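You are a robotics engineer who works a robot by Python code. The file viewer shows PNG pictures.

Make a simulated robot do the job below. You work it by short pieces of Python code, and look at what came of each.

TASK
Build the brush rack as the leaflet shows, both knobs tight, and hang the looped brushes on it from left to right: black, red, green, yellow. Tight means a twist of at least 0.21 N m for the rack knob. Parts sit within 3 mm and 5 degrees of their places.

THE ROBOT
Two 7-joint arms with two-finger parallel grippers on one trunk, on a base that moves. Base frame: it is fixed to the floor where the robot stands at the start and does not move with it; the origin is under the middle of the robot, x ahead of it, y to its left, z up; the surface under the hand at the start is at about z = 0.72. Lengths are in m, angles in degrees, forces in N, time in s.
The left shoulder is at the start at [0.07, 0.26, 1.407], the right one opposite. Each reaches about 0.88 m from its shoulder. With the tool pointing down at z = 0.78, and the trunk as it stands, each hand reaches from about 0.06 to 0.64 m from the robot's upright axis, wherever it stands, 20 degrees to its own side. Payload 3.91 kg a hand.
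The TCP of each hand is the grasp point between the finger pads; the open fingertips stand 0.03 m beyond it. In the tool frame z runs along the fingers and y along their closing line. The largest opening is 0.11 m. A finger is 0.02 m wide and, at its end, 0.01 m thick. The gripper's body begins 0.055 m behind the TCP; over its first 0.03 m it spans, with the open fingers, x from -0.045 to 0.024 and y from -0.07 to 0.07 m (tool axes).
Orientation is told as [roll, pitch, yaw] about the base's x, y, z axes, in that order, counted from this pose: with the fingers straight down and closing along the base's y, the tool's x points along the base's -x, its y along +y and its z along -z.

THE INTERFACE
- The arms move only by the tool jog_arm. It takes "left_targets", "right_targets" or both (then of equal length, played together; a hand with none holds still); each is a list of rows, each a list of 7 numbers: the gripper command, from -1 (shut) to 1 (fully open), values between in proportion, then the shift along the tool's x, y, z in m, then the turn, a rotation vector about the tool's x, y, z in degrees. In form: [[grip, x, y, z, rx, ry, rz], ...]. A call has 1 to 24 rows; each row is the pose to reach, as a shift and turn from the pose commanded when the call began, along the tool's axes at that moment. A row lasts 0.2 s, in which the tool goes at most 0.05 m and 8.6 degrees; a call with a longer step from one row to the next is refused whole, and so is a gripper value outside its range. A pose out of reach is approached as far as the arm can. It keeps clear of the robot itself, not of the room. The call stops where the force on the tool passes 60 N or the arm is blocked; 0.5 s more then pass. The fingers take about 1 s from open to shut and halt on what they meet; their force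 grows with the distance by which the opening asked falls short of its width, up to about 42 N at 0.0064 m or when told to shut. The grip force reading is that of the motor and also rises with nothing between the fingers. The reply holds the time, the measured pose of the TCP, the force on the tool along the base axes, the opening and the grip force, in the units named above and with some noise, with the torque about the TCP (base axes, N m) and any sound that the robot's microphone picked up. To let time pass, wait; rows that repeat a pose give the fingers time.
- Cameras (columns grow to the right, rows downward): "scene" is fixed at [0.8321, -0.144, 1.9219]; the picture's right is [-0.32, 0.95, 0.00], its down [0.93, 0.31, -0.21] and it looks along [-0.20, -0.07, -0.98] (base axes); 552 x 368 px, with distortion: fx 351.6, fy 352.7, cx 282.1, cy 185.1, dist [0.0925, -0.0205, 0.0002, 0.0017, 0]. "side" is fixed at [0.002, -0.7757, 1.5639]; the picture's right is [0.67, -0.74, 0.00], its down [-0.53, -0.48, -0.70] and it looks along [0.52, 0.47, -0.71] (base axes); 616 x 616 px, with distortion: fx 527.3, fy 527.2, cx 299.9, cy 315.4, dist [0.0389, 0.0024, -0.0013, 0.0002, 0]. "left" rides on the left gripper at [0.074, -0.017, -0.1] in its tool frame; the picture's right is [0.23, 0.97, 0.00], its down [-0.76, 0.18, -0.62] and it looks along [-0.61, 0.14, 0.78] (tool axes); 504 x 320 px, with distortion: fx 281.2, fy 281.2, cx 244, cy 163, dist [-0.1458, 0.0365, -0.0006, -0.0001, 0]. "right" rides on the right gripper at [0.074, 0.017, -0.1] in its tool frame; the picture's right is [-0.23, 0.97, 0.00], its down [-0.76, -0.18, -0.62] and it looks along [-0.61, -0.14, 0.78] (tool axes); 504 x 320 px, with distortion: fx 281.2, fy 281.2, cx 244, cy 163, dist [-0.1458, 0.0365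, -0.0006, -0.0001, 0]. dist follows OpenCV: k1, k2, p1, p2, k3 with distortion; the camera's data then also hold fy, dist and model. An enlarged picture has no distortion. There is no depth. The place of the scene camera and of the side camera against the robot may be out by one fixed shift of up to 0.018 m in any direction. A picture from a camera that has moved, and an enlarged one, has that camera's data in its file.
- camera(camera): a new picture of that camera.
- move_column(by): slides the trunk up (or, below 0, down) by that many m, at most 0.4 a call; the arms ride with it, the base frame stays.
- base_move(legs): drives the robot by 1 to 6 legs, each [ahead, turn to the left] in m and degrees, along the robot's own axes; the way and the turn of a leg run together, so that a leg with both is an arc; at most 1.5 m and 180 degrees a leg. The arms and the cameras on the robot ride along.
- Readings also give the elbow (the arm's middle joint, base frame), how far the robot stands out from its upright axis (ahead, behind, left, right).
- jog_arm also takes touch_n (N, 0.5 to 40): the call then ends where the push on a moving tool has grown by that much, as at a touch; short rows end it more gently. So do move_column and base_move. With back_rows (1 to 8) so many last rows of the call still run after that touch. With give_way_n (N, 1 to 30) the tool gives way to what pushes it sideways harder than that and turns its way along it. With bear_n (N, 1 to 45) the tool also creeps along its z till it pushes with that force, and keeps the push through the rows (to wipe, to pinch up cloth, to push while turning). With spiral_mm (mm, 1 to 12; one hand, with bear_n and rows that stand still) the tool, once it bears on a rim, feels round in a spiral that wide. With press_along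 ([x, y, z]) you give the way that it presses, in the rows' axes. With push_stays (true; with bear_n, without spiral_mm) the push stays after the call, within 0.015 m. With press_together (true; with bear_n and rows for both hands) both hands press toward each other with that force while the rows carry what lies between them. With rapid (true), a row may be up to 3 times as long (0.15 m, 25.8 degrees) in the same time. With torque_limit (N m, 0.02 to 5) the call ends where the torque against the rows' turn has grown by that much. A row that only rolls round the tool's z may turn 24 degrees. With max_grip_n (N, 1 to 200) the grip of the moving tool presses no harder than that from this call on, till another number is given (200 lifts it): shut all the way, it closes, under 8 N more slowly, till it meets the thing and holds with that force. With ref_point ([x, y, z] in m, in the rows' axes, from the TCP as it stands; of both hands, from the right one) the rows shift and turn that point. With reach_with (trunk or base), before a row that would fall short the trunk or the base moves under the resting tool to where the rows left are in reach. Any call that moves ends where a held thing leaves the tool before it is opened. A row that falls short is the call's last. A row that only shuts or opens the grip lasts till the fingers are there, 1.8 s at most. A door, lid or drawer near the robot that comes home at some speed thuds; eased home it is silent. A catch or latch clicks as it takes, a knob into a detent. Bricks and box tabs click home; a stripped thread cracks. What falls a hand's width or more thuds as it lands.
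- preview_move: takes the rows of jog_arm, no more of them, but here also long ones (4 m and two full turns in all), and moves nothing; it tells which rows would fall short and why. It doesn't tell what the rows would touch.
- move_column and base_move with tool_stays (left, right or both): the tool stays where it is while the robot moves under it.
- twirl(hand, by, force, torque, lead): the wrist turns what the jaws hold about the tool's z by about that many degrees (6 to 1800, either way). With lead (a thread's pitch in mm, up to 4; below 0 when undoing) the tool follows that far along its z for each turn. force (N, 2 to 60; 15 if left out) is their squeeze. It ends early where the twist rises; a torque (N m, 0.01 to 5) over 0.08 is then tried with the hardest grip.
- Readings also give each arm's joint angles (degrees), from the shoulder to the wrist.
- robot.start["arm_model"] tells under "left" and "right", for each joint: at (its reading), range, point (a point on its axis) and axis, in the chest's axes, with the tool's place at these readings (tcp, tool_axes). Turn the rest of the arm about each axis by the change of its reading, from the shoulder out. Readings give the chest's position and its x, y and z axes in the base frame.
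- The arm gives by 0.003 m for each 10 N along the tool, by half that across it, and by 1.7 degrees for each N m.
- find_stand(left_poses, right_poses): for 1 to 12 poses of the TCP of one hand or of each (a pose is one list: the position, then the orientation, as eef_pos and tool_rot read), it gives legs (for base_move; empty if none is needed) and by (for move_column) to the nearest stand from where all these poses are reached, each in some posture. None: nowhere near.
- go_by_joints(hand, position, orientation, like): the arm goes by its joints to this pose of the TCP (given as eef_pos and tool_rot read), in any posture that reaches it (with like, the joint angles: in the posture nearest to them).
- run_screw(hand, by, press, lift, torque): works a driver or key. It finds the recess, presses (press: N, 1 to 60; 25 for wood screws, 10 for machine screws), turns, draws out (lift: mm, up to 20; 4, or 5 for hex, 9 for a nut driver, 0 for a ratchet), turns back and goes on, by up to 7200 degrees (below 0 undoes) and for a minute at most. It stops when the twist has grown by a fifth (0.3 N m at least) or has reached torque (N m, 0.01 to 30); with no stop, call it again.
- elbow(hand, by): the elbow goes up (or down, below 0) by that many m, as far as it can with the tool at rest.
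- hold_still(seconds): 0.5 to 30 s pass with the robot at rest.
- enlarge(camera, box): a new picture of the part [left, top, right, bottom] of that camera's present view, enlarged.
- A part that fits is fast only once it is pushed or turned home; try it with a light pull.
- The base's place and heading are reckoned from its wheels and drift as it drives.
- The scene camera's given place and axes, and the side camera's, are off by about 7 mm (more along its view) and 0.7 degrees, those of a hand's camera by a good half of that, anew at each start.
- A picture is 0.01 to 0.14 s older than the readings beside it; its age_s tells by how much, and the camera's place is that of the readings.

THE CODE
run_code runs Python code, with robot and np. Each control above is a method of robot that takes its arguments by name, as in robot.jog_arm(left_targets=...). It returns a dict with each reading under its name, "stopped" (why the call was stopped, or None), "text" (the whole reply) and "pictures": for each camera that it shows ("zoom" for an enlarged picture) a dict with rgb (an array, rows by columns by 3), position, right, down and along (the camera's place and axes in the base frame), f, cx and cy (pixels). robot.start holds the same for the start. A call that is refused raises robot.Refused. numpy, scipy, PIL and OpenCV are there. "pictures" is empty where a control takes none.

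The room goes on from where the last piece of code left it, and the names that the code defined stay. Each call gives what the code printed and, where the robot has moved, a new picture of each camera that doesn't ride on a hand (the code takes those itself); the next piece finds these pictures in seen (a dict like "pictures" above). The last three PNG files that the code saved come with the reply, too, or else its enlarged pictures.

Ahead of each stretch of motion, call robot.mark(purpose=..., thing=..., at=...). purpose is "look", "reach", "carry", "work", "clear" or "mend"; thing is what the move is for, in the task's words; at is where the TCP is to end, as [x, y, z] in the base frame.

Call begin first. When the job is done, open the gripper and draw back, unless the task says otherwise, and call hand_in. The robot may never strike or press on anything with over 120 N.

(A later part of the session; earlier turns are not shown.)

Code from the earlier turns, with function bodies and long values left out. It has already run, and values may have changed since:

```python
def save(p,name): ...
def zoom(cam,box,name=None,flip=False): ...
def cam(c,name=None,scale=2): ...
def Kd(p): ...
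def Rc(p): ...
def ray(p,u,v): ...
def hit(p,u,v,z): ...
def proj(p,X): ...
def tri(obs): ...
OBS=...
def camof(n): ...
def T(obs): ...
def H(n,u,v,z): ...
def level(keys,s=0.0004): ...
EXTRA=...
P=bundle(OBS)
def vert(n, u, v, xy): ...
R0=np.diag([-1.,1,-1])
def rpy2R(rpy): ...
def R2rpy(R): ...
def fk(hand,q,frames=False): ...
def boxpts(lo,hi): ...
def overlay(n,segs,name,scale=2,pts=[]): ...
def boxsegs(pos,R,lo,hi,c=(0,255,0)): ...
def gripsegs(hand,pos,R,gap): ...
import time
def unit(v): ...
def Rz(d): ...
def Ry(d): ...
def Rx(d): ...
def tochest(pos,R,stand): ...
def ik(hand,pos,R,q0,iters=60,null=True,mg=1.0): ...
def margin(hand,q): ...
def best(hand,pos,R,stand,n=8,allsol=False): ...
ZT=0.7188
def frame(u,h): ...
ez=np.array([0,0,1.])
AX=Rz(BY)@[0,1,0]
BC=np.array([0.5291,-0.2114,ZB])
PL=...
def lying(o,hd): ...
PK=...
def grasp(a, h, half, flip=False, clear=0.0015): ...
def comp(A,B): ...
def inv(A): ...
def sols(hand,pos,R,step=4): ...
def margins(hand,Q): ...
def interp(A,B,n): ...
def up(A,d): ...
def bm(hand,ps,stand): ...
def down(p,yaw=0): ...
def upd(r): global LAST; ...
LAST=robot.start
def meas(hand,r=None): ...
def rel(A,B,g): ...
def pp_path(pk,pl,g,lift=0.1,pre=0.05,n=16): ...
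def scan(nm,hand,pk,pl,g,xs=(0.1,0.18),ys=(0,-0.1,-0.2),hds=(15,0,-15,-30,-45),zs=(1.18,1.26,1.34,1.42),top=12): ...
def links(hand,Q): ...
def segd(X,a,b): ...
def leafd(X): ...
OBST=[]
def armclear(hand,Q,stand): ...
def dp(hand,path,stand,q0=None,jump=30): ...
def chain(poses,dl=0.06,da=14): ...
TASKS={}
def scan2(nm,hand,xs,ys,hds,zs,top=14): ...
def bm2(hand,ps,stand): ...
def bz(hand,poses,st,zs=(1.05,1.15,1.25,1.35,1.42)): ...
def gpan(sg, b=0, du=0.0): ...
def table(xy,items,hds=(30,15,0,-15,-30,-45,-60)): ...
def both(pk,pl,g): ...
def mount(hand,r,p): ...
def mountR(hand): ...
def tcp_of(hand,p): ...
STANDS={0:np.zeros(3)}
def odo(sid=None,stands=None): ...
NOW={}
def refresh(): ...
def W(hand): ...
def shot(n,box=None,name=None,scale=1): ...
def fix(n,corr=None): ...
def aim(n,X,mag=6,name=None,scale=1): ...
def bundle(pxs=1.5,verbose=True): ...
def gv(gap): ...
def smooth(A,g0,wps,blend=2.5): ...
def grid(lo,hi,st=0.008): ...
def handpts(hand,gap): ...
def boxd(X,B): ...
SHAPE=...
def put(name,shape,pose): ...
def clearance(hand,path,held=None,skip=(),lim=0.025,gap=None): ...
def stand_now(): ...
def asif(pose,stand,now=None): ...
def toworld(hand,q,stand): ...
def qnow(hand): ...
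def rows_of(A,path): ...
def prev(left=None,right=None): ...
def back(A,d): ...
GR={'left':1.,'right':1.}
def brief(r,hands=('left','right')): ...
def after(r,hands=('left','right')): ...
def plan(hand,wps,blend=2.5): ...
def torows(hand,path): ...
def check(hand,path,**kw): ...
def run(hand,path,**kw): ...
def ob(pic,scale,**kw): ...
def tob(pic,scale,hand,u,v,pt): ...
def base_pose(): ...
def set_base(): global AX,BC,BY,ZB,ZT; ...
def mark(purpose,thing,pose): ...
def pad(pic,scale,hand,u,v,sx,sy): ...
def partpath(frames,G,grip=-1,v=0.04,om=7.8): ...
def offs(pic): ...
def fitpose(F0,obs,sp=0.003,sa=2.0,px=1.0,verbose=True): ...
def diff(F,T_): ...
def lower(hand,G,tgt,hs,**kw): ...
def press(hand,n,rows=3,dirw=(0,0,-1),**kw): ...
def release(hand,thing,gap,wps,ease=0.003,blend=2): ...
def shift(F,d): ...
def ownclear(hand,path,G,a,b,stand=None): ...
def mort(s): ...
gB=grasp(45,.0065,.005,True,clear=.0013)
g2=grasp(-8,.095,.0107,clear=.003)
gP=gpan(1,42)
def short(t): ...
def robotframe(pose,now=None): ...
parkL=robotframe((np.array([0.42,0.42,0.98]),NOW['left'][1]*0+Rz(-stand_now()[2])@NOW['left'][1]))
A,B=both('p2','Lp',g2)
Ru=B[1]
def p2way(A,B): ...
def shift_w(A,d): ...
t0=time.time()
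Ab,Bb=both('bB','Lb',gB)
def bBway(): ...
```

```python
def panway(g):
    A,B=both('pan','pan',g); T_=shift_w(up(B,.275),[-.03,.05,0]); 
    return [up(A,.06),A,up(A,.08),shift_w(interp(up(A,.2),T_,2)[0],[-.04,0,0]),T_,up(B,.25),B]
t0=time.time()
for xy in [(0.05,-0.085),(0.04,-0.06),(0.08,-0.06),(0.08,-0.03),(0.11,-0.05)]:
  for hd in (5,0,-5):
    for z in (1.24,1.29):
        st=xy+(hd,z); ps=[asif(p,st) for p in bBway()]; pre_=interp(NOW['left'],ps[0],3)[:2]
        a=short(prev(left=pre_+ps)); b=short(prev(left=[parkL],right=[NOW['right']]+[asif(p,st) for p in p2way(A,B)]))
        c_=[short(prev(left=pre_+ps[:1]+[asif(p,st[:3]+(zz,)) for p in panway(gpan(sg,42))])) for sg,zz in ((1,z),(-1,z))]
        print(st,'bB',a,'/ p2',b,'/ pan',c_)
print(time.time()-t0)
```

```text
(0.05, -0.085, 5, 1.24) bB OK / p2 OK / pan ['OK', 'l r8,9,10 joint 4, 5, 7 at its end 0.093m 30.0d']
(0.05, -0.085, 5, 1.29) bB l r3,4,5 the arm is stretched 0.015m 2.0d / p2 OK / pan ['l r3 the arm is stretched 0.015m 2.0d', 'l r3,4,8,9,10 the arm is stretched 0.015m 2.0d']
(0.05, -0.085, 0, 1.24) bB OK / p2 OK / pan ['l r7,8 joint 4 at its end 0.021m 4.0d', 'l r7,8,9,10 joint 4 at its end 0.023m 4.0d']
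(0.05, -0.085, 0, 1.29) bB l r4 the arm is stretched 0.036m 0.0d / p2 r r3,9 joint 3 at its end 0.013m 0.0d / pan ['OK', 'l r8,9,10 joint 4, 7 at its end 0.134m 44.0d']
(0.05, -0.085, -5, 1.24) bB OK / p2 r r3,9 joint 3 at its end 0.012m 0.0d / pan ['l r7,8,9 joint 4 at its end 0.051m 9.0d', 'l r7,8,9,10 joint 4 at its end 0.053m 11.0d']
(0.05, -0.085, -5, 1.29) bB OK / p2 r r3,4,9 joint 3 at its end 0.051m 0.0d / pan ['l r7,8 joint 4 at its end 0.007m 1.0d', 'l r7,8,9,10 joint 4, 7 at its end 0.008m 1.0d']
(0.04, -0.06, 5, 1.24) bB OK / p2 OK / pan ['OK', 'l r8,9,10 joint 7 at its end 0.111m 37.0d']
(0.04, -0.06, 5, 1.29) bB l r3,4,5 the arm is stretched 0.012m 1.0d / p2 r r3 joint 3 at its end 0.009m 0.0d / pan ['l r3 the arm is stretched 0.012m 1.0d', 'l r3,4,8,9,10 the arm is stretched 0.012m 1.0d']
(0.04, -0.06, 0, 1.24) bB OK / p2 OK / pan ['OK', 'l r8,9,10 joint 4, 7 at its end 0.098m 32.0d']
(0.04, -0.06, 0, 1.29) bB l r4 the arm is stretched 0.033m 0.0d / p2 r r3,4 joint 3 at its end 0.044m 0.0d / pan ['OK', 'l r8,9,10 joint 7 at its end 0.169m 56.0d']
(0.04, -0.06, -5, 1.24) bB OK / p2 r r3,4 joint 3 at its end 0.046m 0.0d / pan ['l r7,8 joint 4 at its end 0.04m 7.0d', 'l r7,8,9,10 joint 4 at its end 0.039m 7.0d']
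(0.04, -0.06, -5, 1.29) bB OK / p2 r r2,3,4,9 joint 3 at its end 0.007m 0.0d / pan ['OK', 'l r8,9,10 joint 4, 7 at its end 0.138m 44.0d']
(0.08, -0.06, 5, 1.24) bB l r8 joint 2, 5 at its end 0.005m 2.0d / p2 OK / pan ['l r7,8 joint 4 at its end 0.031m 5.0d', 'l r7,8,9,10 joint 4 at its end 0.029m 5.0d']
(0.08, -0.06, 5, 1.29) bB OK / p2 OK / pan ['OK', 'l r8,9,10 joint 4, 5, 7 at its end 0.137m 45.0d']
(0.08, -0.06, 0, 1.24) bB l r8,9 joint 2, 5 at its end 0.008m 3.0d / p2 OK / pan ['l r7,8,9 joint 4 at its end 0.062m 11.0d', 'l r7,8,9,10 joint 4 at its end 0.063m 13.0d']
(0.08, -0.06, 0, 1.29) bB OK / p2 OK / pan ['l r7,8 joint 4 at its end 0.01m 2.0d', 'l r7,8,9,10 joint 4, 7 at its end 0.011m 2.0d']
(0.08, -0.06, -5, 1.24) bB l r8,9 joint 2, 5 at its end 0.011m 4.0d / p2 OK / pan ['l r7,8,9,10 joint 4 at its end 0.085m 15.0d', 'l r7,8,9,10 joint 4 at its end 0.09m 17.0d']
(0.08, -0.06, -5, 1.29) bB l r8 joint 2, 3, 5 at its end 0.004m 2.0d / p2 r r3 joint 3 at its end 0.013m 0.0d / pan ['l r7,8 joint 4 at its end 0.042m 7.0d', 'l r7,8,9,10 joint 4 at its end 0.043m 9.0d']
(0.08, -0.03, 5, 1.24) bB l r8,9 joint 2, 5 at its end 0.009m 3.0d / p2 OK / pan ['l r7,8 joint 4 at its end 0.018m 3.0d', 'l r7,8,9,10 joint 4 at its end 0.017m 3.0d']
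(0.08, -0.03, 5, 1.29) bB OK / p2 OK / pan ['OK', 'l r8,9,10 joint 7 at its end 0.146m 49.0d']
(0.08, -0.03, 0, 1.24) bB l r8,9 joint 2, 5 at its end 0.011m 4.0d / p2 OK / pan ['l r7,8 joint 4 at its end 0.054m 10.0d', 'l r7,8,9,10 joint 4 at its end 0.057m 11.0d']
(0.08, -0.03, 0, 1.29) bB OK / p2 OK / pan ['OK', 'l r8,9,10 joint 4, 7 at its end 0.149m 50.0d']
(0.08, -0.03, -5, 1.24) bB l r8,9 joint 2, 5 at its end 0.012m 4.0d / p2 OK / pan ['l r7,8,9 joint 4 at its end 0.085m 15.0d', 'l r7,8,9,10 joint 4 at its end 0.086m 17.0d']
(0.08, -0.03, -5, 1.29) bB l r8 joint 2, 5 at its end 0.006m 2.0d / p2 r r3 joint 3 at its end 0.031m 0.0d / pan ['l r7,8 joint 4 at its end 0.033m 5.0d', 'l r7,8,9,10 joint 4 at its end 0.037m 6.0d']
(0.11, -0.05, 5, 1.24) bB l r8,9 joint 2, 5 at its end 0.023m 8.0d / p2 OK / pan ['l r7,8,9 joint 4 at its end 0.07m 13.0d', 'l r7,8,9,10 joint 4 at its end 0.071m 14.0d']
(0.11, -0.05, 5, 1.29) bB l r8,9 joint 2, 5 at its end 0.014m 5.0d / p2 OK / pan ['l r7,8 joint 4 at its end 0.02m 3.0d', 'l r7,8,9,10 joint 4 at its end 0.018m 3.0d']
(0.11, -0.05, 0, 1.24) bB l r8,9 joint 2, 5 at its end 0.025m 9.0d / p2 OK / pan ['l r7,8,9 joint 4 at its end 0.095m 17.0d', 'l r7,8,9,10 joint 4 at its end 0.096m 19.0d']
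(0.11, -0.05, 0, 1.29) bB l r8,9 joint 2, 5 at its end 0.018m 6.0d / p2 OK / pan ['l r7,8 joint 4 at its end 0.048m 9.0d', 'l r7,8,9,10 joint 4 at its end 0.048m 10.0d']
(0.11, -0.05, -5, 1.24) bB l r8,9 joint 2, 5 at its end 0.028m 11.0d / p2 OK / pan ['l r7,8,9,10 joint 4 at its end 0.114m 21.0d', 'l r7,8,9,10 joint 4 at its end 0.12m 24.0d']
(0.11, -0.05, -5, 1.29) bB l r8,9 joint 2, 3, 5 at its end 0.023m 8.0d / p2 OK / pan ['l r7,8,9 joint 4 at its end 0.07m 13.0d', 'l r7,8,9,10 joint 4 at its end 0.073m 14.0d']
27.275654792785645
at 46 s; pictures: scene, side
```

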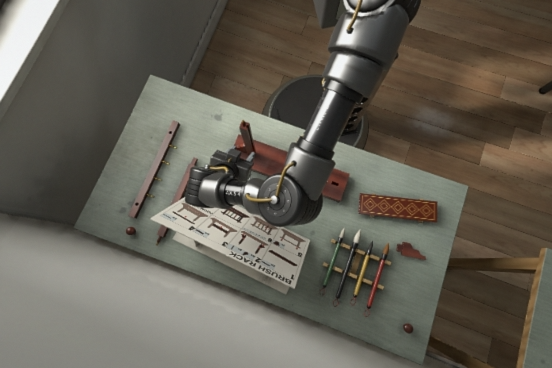

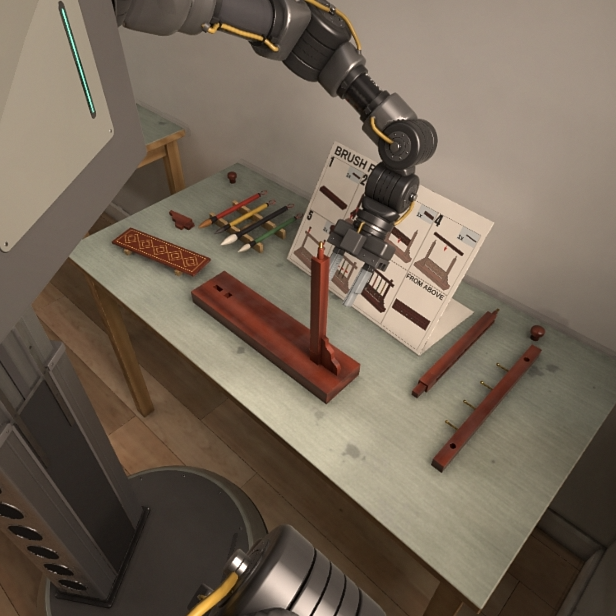

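```python
SC=(0.038,-0.063,3.0,1.24); sn=stand_now()
def rw(pose): return comp(odo(),pose)     # readings -> world
def wr(pose): return comp(inv(odo()),pose)
Ab,Bb=both('bB','Lb',gB); preB=back(Ab,.06)
Rl=asif(preB,SC)[1]
tL=(np.array([0.60,-0.19,0.985]),Rl)
tR=rw(robotframe((np.array([0.33,-0.42,1.02]),Rz(-10)@Ry(-15)@R0)))
pL=plan('left',[(shift_w(W('left'),[.025,.03,.02]),1,.02),(tL,1,.03,6)]); pL=[(p,gv(.066)) for p,_ in pL]; n=len(pL)
pR=plan('right',[(tR,1.,np.linalg.norm(tR[0]-W('right')[0])/(n-2.5)*1.01,7.5)]); pR=(pR+[pR[-1]]*n)[:n]
check('left',pL,lim=.05); check('right',pR)
# sweep of both hands during the drive
for h,t_ in (('left',tL),('right',tR)):
    sw=[(asif(t_,sn,(sn[0]+(SC[0]-sn[0])*k,sn[1]+(SC[1]-sn[1])*k,sn[2],sn[3])),1.) for k in np.linspace(0,1,5)]+[(asif(t_,sn,(SC[0],SC[1],a,sn[3])),1.) for a in np.linspace(sn[2],SC[2],14)]
    print(h,clearance(h,sw,lim=.1),sw[-1][0][0])
print(short(prev(left=[wr(tL)]+[asif(p,SC) for p in [preB]+bBway()[1:]],right=[wr(tR)])))
print(short(prev(left=[wr(tL)],right=[wr(tR)]+[asif(p,SC) for p in p2way(*both('p2','Lp',g2))])))
```

```text
11 rows, max step 0.022 m 6.0 deg (rv 6.0)
 preview: every row is in reach
 clearance: finger-p1 29.7mm@0;
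11 rows, max step 0.021 m 1.2 deg (rv 1.2)
 preview: every row is in reach
 clearance: clear
left clear [0.2708 0.3646 0.985 ]
right clear [ 0.3924 -0.4638  1.02  ]
OK
OK
at 46 s; pictures: scene, side
```

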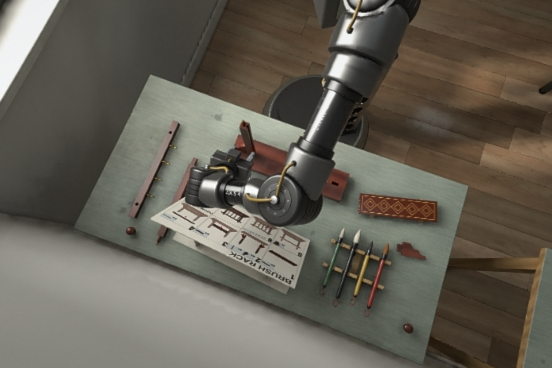

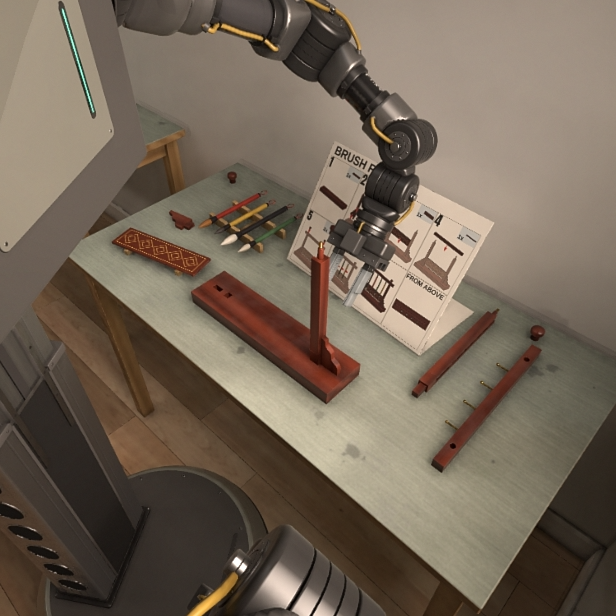

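```python
mark('clear','post',tL)
r=robot.jog_arm(left_targets=torows('left',pL),right_targets=torows('right',pR)); GR['left']=gv(.066); after(r)
assert r['stopped'] is None
mark('reach','bracket',asif(tL,sn,SC[:3]+(sn[3],)))
r=robot.base_move(legs=[[-0.145,0],[0,61.8]])
SID=2; STANDS[2]=STANDS[1].copy(); after(r)
shot('l16',name='a.png',scale=2); shot('r16',name='b.png',scale=2)
```

```text
t=49.1 stopped=None
 left pos [0.6015, -0.1912, 0.9835] rot [-0.3, -44.7, -143.8] F [1.0, -0.5, 0.0] T [0.01, 0.04, 0.04] gap 0.0657 gf 0.0 q [29.0, 88.3, -82.5, 111.2, -24.5, 24.4, 19.6]
 right pos [-0.0721, -0.6872, 1.0181] rot [-0.0, -15.1, -68.4] F [-0.2, -0.4, -0.4] T [-0.02, 0.0, -0.02] gap 0.1101 gf 0.2 q [69.5, 76.2, -102.1, 135.1, -61.2, -39.2, 149.8] 
 stand [0.1131, -0.1869, -58.8] 1.4063 {"left joints allow a turn about the tool's z of": [190.0, -150.0], "right joints allow a turn about the tool's z of": [20.0, -320.0]}
t=53.2 stopped=None
 left pos [0.2704, 0.361, 0.9844] rot [-0.4, -44.8, -81.7] F [0.0, 0.0, -1.2] T [0.02, -0.02, 0.02] gap 0.0657 gf 0.0 q [29.0, 88.3, -82.4, 111.0, -24.6, 24.6, 19.6]
 right pos [0.396, -0.4672, 1.0195] rot [-0.1, -15.1, -6.3] F [0.5, -0.5, -0.4] T [0.0, -0.02, -0.02] gap 0.1101 gf 0.1 q [69.5, 76.1, -102.0, 135.1, -61.5, -39.1, 150.0] 
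 stand [0.0402, -0.0682, 3.5] 1.407
at 53 s; pictures: scene, side, a.png, b.png
```

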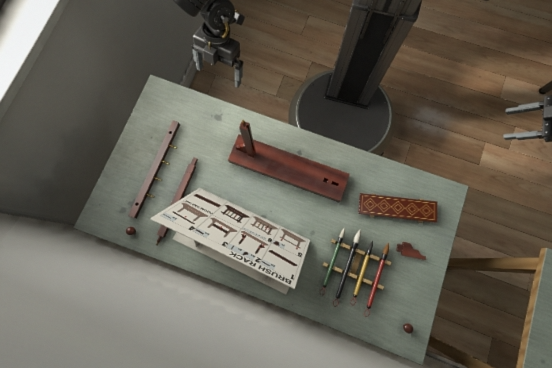

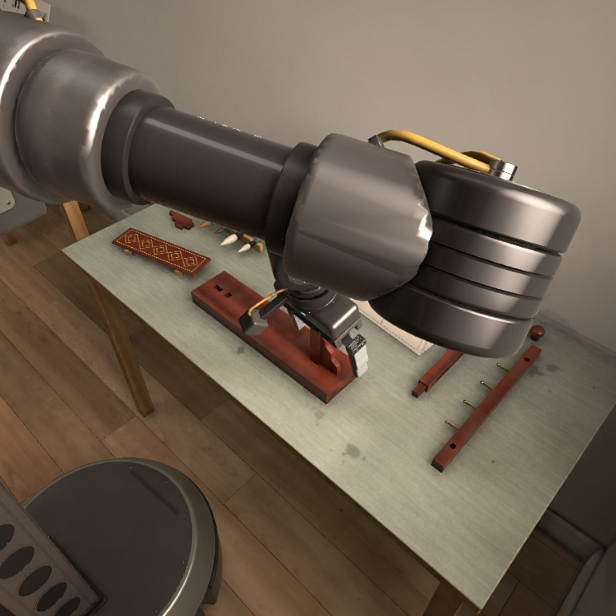

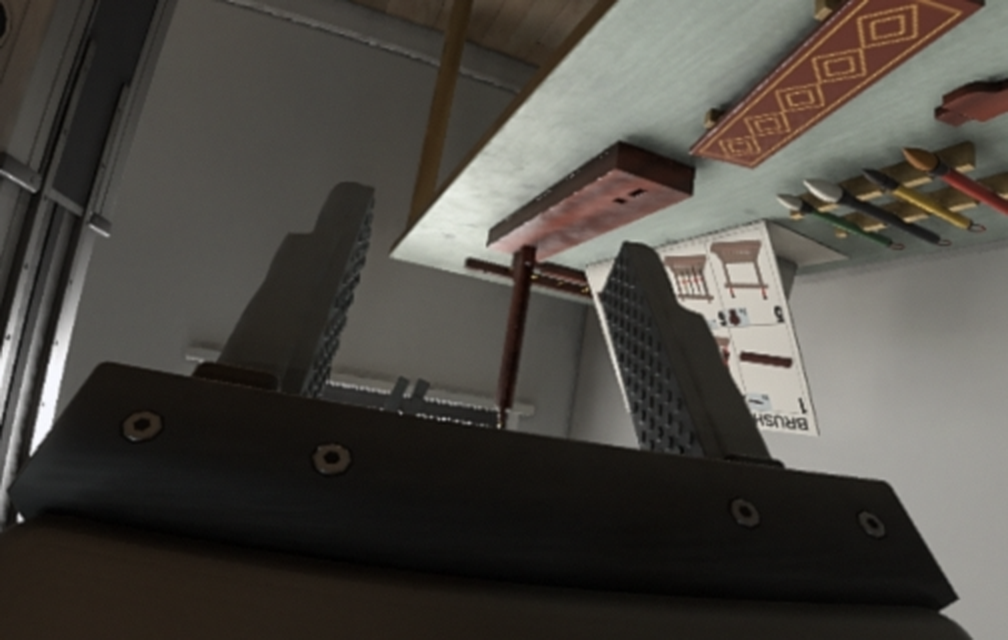

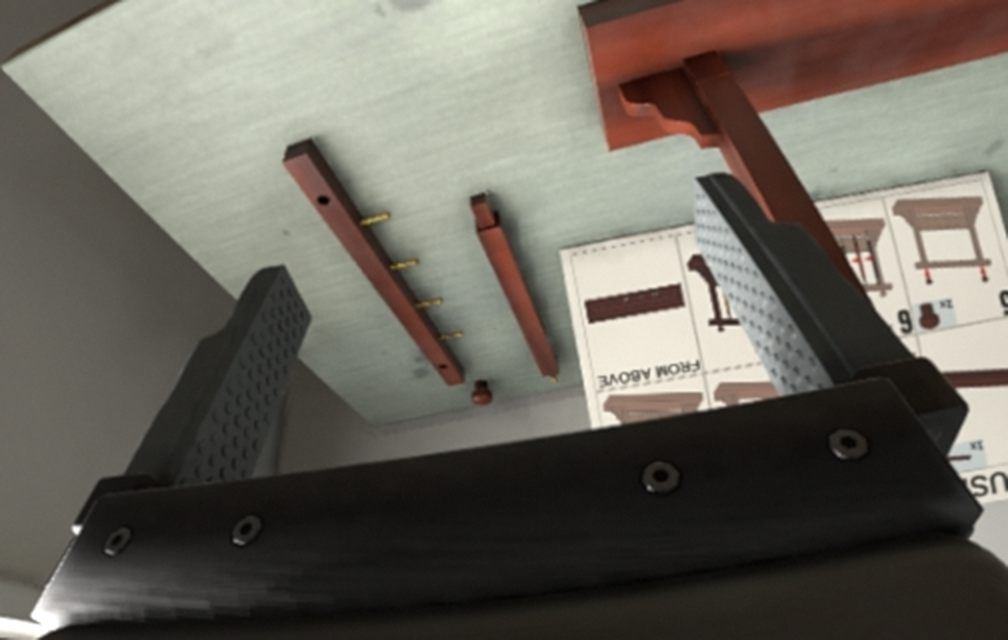

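```python
shot('l16_a',[290,0,460,108],'a.png',2)
shot('r16_a',[170,0,370,127],'b.png',2)
shot('r16_b',[190,105,350,207],'c.png',2)
```

```text
at 53 s; pictures: a.png, b.png, c.png
```

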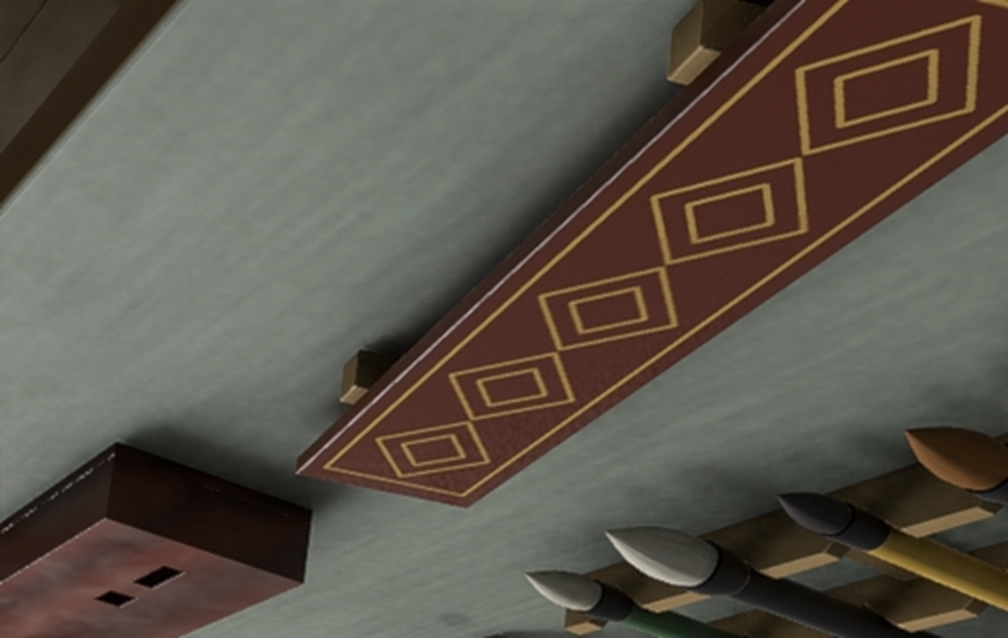

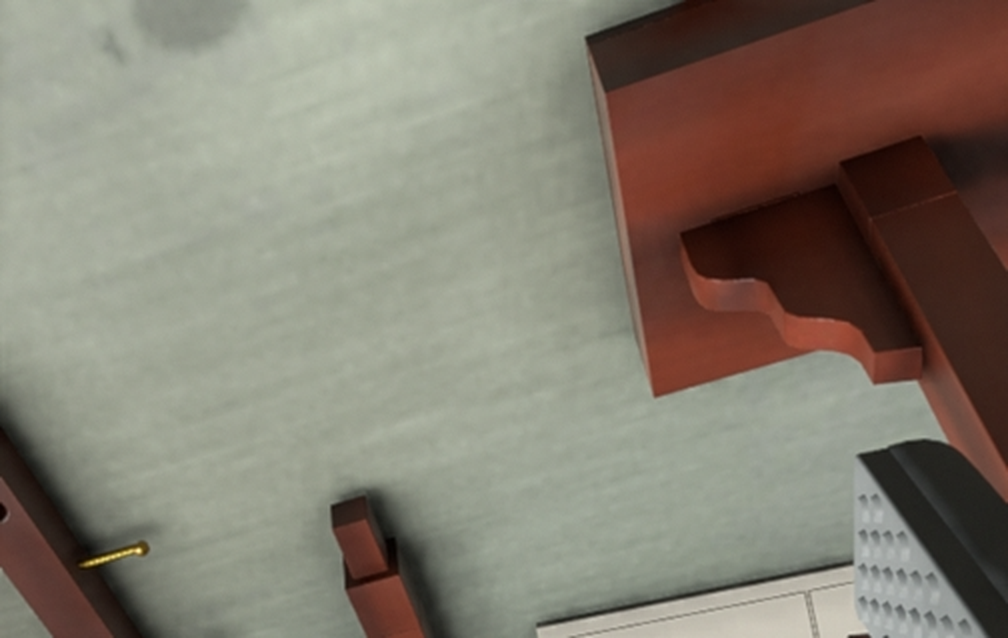

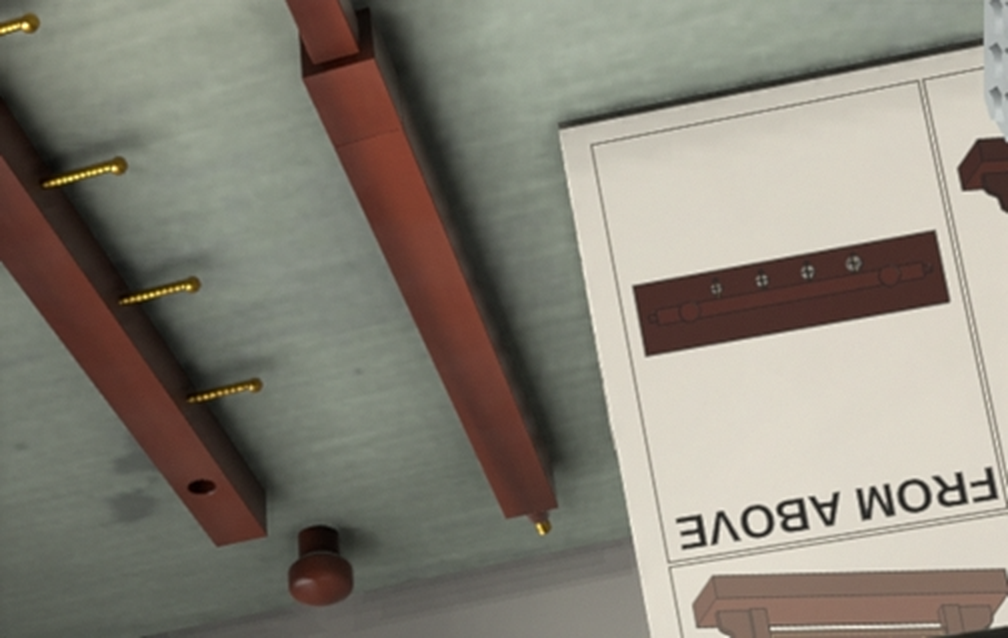

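```python
ob('l16_a',2,BLN=(107,517),BLF=(305,583),pan_RN=(297,473),pan_RF=(467,507),ln_RN=(326,466),ln_RF=(464,495),d5_N=(798,70),d5_F=(972,109),d4_N=(654,198),d4_F=(805,230),green_tip=(526,574),black_tip=(606,533),yellow_tip=(778,496),red_tip=(905,431))
ob('r16_a',2,BRN=(607,92),BRF=(655,397),BRNb=(586,38),peg4=(142,548),rb_SN=(922,347),rb_CN=(874,351),rb_CF=(874,384),leaf_R=(537,625))
ob('r16_b',2,peg4=(30,22),peg3=(119,165),peg2=(192,285),peg1=(255,385),hole1=(201,487),leaf_R=(558,128),p2_sh_R=(303,78),p2_sh_L=(374,58))
ob('sc_leaf',1,leaf_R=(185,39))
for k in ('green_tip','black_tip','leaf_L'): OBS[k]=[o for o in OBS[k] if o[0]!='r0_b']
OBS['brL_shF']=[o for o in OBS['brL_shF'] if o[0]!='sc_brush']
bundle(); set_base(); PL['bar']=(BC+[0,0,.262],frame(AX,ez)); print(P['leaf_R'],P['leaf_L'],P['brL_shF'],P['brL_tipF'])
d=P['brL_tipF']-P['brL_shF']; hd=np.degrees(np.arctan2(d[1],d[0])); F=lying(P['brL_shF'],hd); PK['bB']=(np.r_[(F[0]+F[1][:,0]*.022)[:2],ZT+.005],F[1]); put('bB','br',PK['bB']); print(PK['bB'][0],hd)
put('bA','br',PL['Rb']); put('p1','post',PL['Rp'])
Ab,Bb=both('bB','Lb',gB); preB=back(Ab,.06); DZ=.165
path=plan('left',[(up(preB,DZ),GR['left'],.038)],blend=3)
check('left',path)
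print(short(prev(left=[wr(up(p,DZ)) for p in [preB]+bBway()[1:]])))
print(clearance('left',[(preB,GR['left']),(Ab,gv(.058))]),'|',clearance('right',[(up(W('right'),-DZ),1)],lim=.1))
```

```text
scene [ 6.6 -1.2 -1.8] [-0.07  0.24 -0.04]
side [-6.  -5.2  1.5] [-0.41  0.1   0.38]
left [-2.4 -0.5 -2.4] [-0.01  0.28 -0.14]
right [ 0.4 -3.  -2.5] [-0.3  -0.09  0.17]
stands {0: (array([0., 0.]), np.float64(0.0)), 1: (array([ 2.2, -1.2]), np.float64(0.02)), 2: (array([ 0. , -1.7]), np.float64(-0.42))} cost 57.8
large: [('r1_a', 'p1_ten_N', [-0.5, 0.6]), ('r1_a', 'p1_ten_F', [-0.1, 0.9]), ('r1_a', 'p1_sh_F', [-0.6, 0.6]), ('r0_a', 'p2_ten_R', [-0.3, -0.8]), ('sc_brush', 'red_tip', [-0.9, -0.4]), ('r16_b', 'hole1', [0.9, -0.1]), ('l16_a', 'pan_RF', [0.7, 0.5]), ('r1_a', 'BRN', [-0.2, 0.9]), ('r16_a', 'BRNb', [-0.8, -0.7]), ('sc_barA', 'p2_sh_R', [0.8, -0.2]), ('sc_leaf', 'leaf_R', [-2.1, -0.4]), ('sd_grip', 'pad', [1.2, -0.8]), ('sd_grip', 'pad', [0.4, -0.9]), ('sd3_a', 'pad', [-0.8, 0.3]), ('sd4_a', 'pad', [0.8, -0.6])]
centre [ 0.5273 -0.2106  0.7533] [ 0.5273 -0.2107  0.7533] yaw -1.8627761867630748 spacing 0.2694944975414369 0.3375384502436205
mLp [14.6 14.6 14.5 14.4] mRp [14.5 14.4 14.6 14.4] mLb [24.6 24.4 10.8 10.7] mRb [24.6 24.9 10.8 10.4] [ 0.6894 -0.4804  0.7244] [ 0.7374 -0.0635  0.7247] [0.6866 0.2354 0.729 ] [0.6755 0.3118 0.729 ]
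[0.6649 0.2322 0.7243] 98.31499475461023
13 rows, max step 0.039 m 0.1 deg (rv 0.1)
 preview: every row is in reach
 clearance: clear
OK
finger-table 1.3mm@1; finger-bB 7.0mm@1; | finger-base 92.3mm@0;
at 53 s; pictures: scene, side
```

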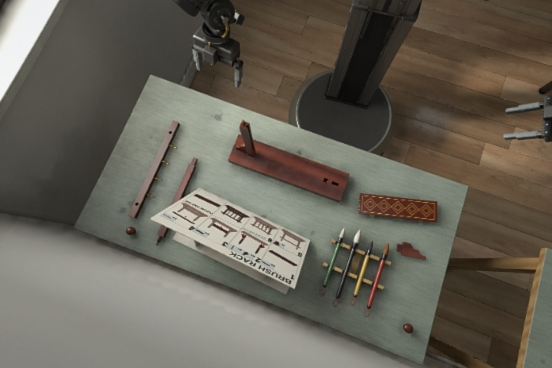

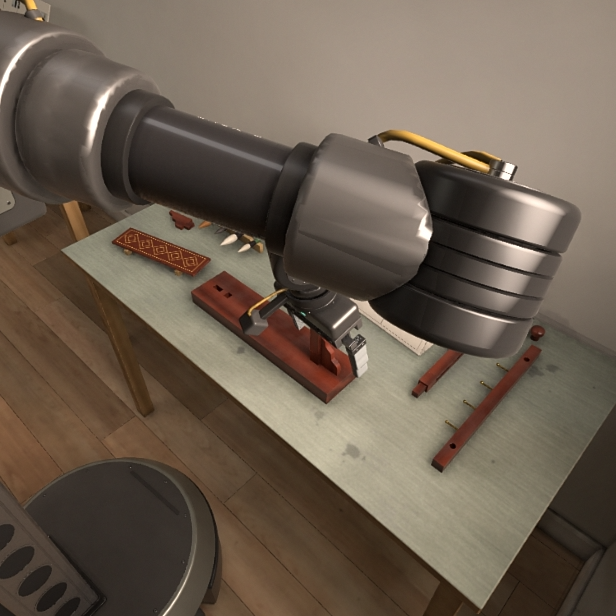

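```python
mark('reach','bracket',preB)
run('left',path)
dz=preB[0][2]-W('left')[0][2]
r=robot.move_column(by=float(dz)); after(r); print(preB[0],R2rpy(preB[1]))
shot('l17',name='a.png',scale=2)
aim('l17_a',shift(PK['bB'],[0,0,.03])[0],2.2,'b.png',2)
aim('sc17_a',shift(PK['bB'],[0,0,.03])[0],6,'c.png',2)
```

```text
t=56.3 stopped=None
 left pos [0.6535, 0.304, 0.9559] rot [-0.0, -45.2, -81.7] F [-0.3, -1.0, 0.2] T [0.0, 0.0, 0.04] gap 0.0657 gf 0.2 q [67.9, 26.1, -108.5, 21.6, -46.5, 61.5, 18.2] 
 stand [0.0402, -0.0682, 3.4] 1.4046 {"left joints allow a turn about the tool's z of": [270.0, -150.0]}
t=58.9 stopped=None
 left pos [0.6536, 0.3038, 0.7919] rot [0.0, -45.3, -81.6] F [0.3, -0.2, 0.5] T [0.01, 0.03, -0.01] gap 0.0657 gf 0.0 q [67.6, 25.9, -109.2, 21.1, -45.0, 62.1, 19.2]
 right pos [0.3897, -0.468, 0.8551] rot [-0.0, -15.2, -6.9] F [0.8, 0.3, -0.1] T [0.0, 0.0, 0.04] gap 0.1101 gf 0.0 q [68.8, 76.0, -101.6, 134.8, -61.0, -39.4, 149.5] 
 stand [0.0402, -0.0682, 3.4] 1.2444 
[0.6542 0.3049 0.7913] [  0.    -45.    -81.685]
at 59 s; pictures: scene, side, a.png, b.png, c.png
```

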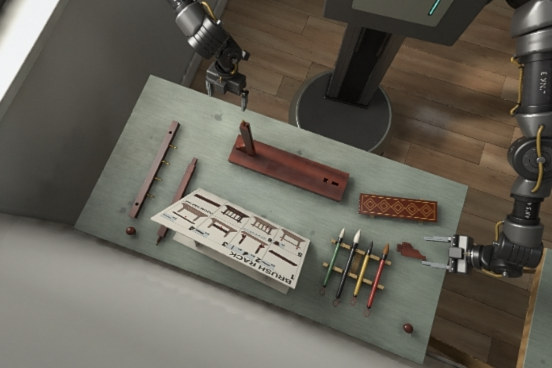

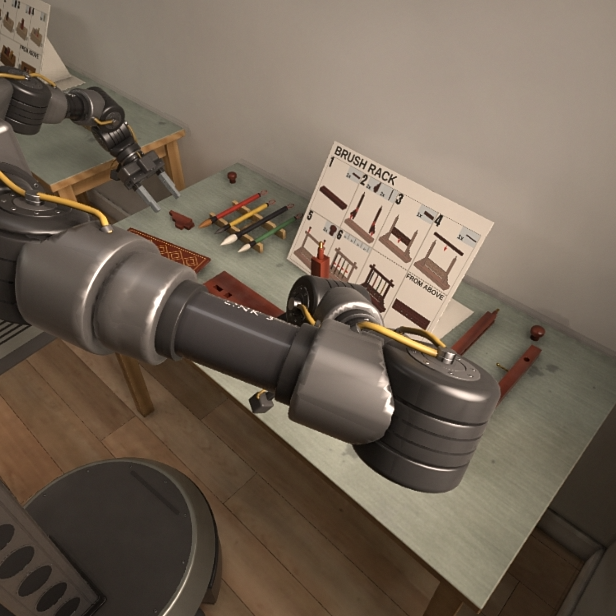

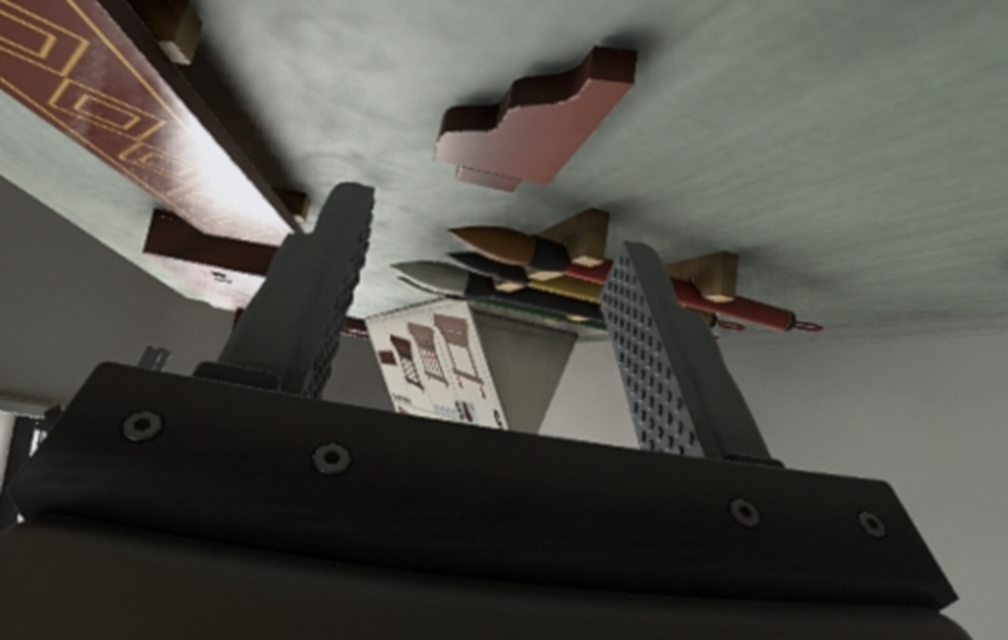

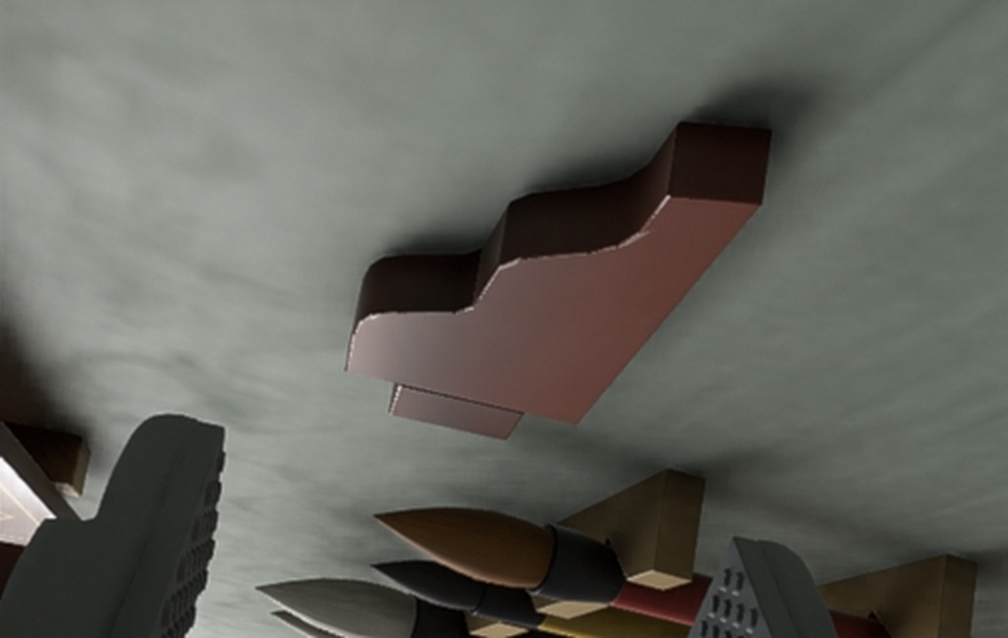

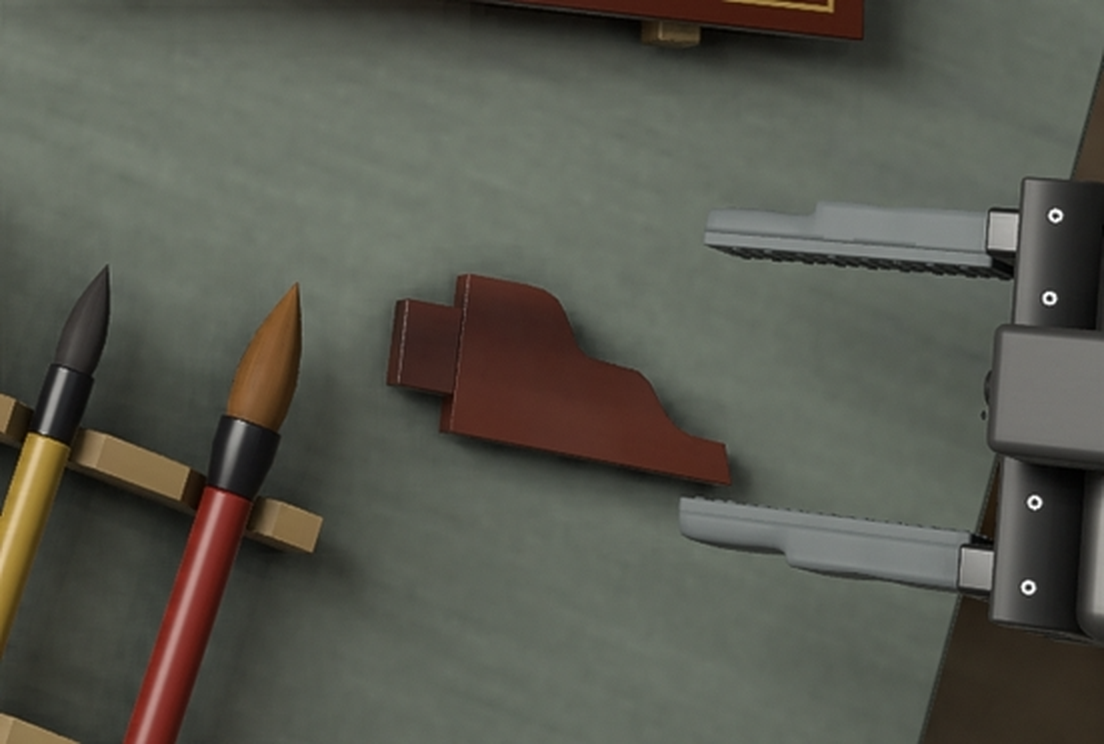

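```python
ob('l17_a',2,brL_tipF=(762,204),brL_tipC=(668,196),brL_shF=(578,424),brL_shC=(346,371),brL_tenS=(506,440),brL_tenC=(391,414),red_tip=(373,517),yellow_tip=(371,566),black_tip=(256,589))
ob('sc17_a',2,brL_tipF=(731,484),brL_tipC=(725,444),brL_shF=(452,432),brL_shC=(469,274),brL_tenS=(398,385),brL_tenC=(408,299),red_tip=(297,282),yellow_tip=(108,263))
pad('sc17_a',2,'left',704,244,-1,-1); pad('sc17_a',2,'left',681,497,-1,1)
for k in ('red_tip','brL_tipF'): OBS[k]=[o for o in OBS[k] if o[0]!='sc_brush']
OBS['leaf_R']=[o for o in OBS['leaf_R'] if o[0]!='sc_leaf']+[('sd_leaf',392,602)]
EXTRA.append(level(['brL_tipF','brL_tipC','brL_shF','brL_shC'],.0002))
bundle(); set_base(); PL['bar']=(BC+[0,0,.262],frame(AX,ez)); print({k:P[k] for k in P if k[:3]=='brL'},P['leaf_R'])
d=P['brL_tipF']-P['brL_shF']; hd=np.degrees(np.arctan2(d[1],d[0])); o=(P['brL_shF']+P['brL_shC'])/2; PK['bB']=lying([o[0],o[1],o[2]-.0048],hd); put('bB','br',PK['bB']); print(PK['bB'][0],hd)
gB=grasp(45,.0065,.0048,True,clear=.0012); Ab,Bb=both('bB','Lb',gB)
path=plan('left',[(back(Ab,.012),gv(.058),0.025),(Ab,gv(.058),0.008)],blend=2); path=[(p,gv(.058)) for p,_ in path]
ok=check('left',path)
```

```text
scene [ 6.7  0.4 -1.4] [ 0.    0.24 -0.05]
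side [-6.2 -4.6  1.8] [-0.37  0.11  0.36]
left [-2.4 -0.5 -2.4] [-0.04  0.29 -0.09]
right [ 0.4 -3.1 -2.5] [-0.32 -0.09  0.18]
stands {0: (array([0., 0.]), np.float64(0.0)), 1: (array([ 2.3, -1.1]), np.float64(0.03)), 2: (array([-0.2, -1.6]), np.float64(-0.37))} cost 59.8
large: [('r1_a', 'p1_ten_F', [-0.1, 0.9]), ('r1_a', 'p1_sh_F', [-0.6, 0.6]), ('r0_a', 'p2_ten_R', [-0.3, -0.8]), ('l16_a', 'pan_RF', [0.7, 0.5]), ('sd_panel', 'ln_RN', [0.1, 0.8]), ('r1_a', 'BRN', [-0.2, 0.9]), ('r16_a', 'BRNb', [-0.8, -0.6]), ('sc_barA', 'p2_sh_R', [0.8, -0.3]), ('sd_grip', 'pad', [1.3, -0.9]), ('sd_grip', 'pad', [0.5, -0.9]), ('sd3_a', 'pad', [-0.8, 0.2]), ('sd4_a', 'pad', [0.7, -0.7]), ('sc17_a', 'pad', [-0.8, 0.1])]
centre [ 0.5274 -0.2106  0.7534] [ 0.5274 -0.2106  0.7534] yaw -1.8590829415013033 spacing 0.2694349497516363 0.33747066133436504
mLp [14.5 14.6 14.5 14.4] mRp [14.5 14.4 14.6 14.5] mLb [24.5 24.4 10.8 10.7] mRb [24.6 24.9 10.9 10.4] {'brL_tipF': array([0.6761, 0.3119, 0.7294]), 'brL_shF': array([0.6867, 0.2353, 0.7294]), 'brL_tipC': array([0.6662, 0.3074, 0.7295]), 'brL_shC': array([0.6436, 0.229 , 0.7294]), 'brL_tenS': array([0.679 , 0.2179, 0.7295]), 'brL_tenC': array([0.6557, 0.2147, 0.7295])} [ 0.6927 -0.4807  0.7218]
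[0.6651 0.2321 0.7246] 97.81011622058128
6 rows, max step 0.019 m 0.3 deg (rv 0.3)
 preview: every row is in reach
 clearance: finger-bB 7.0mm@3; finger-table 1.7mm@5;
at 59 s; pictures: scene, side
```

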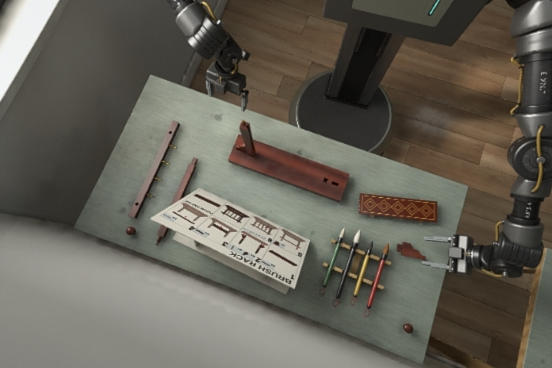

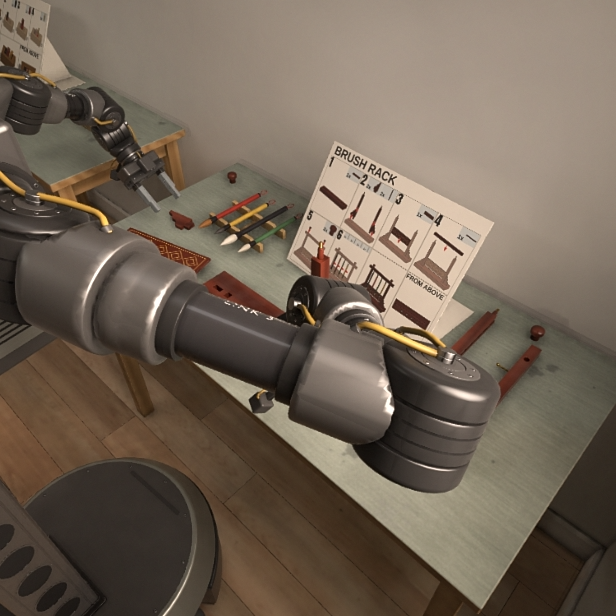

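```python
mark('reach','bracket',Ab); run('left',path); print(Ab[0])
def shut(hand,A,tol=(.003,.004,.003),**kw):
    c=W(hand); e=c[1].T@(A[0]-c[0]); print('error in tool axes',np.round(e*1000,1))
    assert (np.abs(e)<tol).all() and np.linalg.norm(LAST[hand+'_contact_force'])<3
    d=[float(v) for v in e*0.7*(np.abs(e)>.0008)]
    r=robot.jog_arm(**{hand+'_targets':[[-1]+d+[0,0,0]]*2},**kw); GR[hand]=-1; return after(r,(hand,))
shut('left',Ab)
shot('l18',name='a.png',scale=2)
aim('sc18_a',shift(PK['bB'],[0,0,.03])[0],6,'c.png',2)
```

```text
t=60.5 stopped=None
 left pos [0.661, 0.2628, 0.7497] rot [-0.2, -44.7, -82.0] F [0.7, 0.7, 0.3] T [-0.01, 0.0, -0.01] gap 0.0575 gf 0.0 q [63.3, 20.3, -115.5, 17.6, -27.6, 63.5, 34.1] 
 stand [0.0402, -0.0682, 3.4] 1.2416 {"left joints allow a turn about the tool's z of": [260.0, -140.0]}
[0.6609 0.263  0.7493]
error in tool axes [ 0.5 -0.1  0.1]
t=61.9 stopped=None
 left pos [0.6617, 0.2629, 0.7493] rot [-0.2, -44.7, -81.9] F [0.0, 0.0, 0.3] T [0.02, -0.02, 0.02] gap 0.0427 gf 42.3 q [63.2, 20.0, -115.9, 17.0, -27.1, 63.9, 34.7] 
 stand [0.0402, -0.0682, 3.4] 1.2416 {'left_mean force': [0.26, 0.09, 0.07], 'right_mean force': [0.03, -0.1, 0.18], "left joints allow a turn about the tool's z of": [260.0, -140.0]}
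at 62 s; pictures: scene, side, a.png, c.png
```

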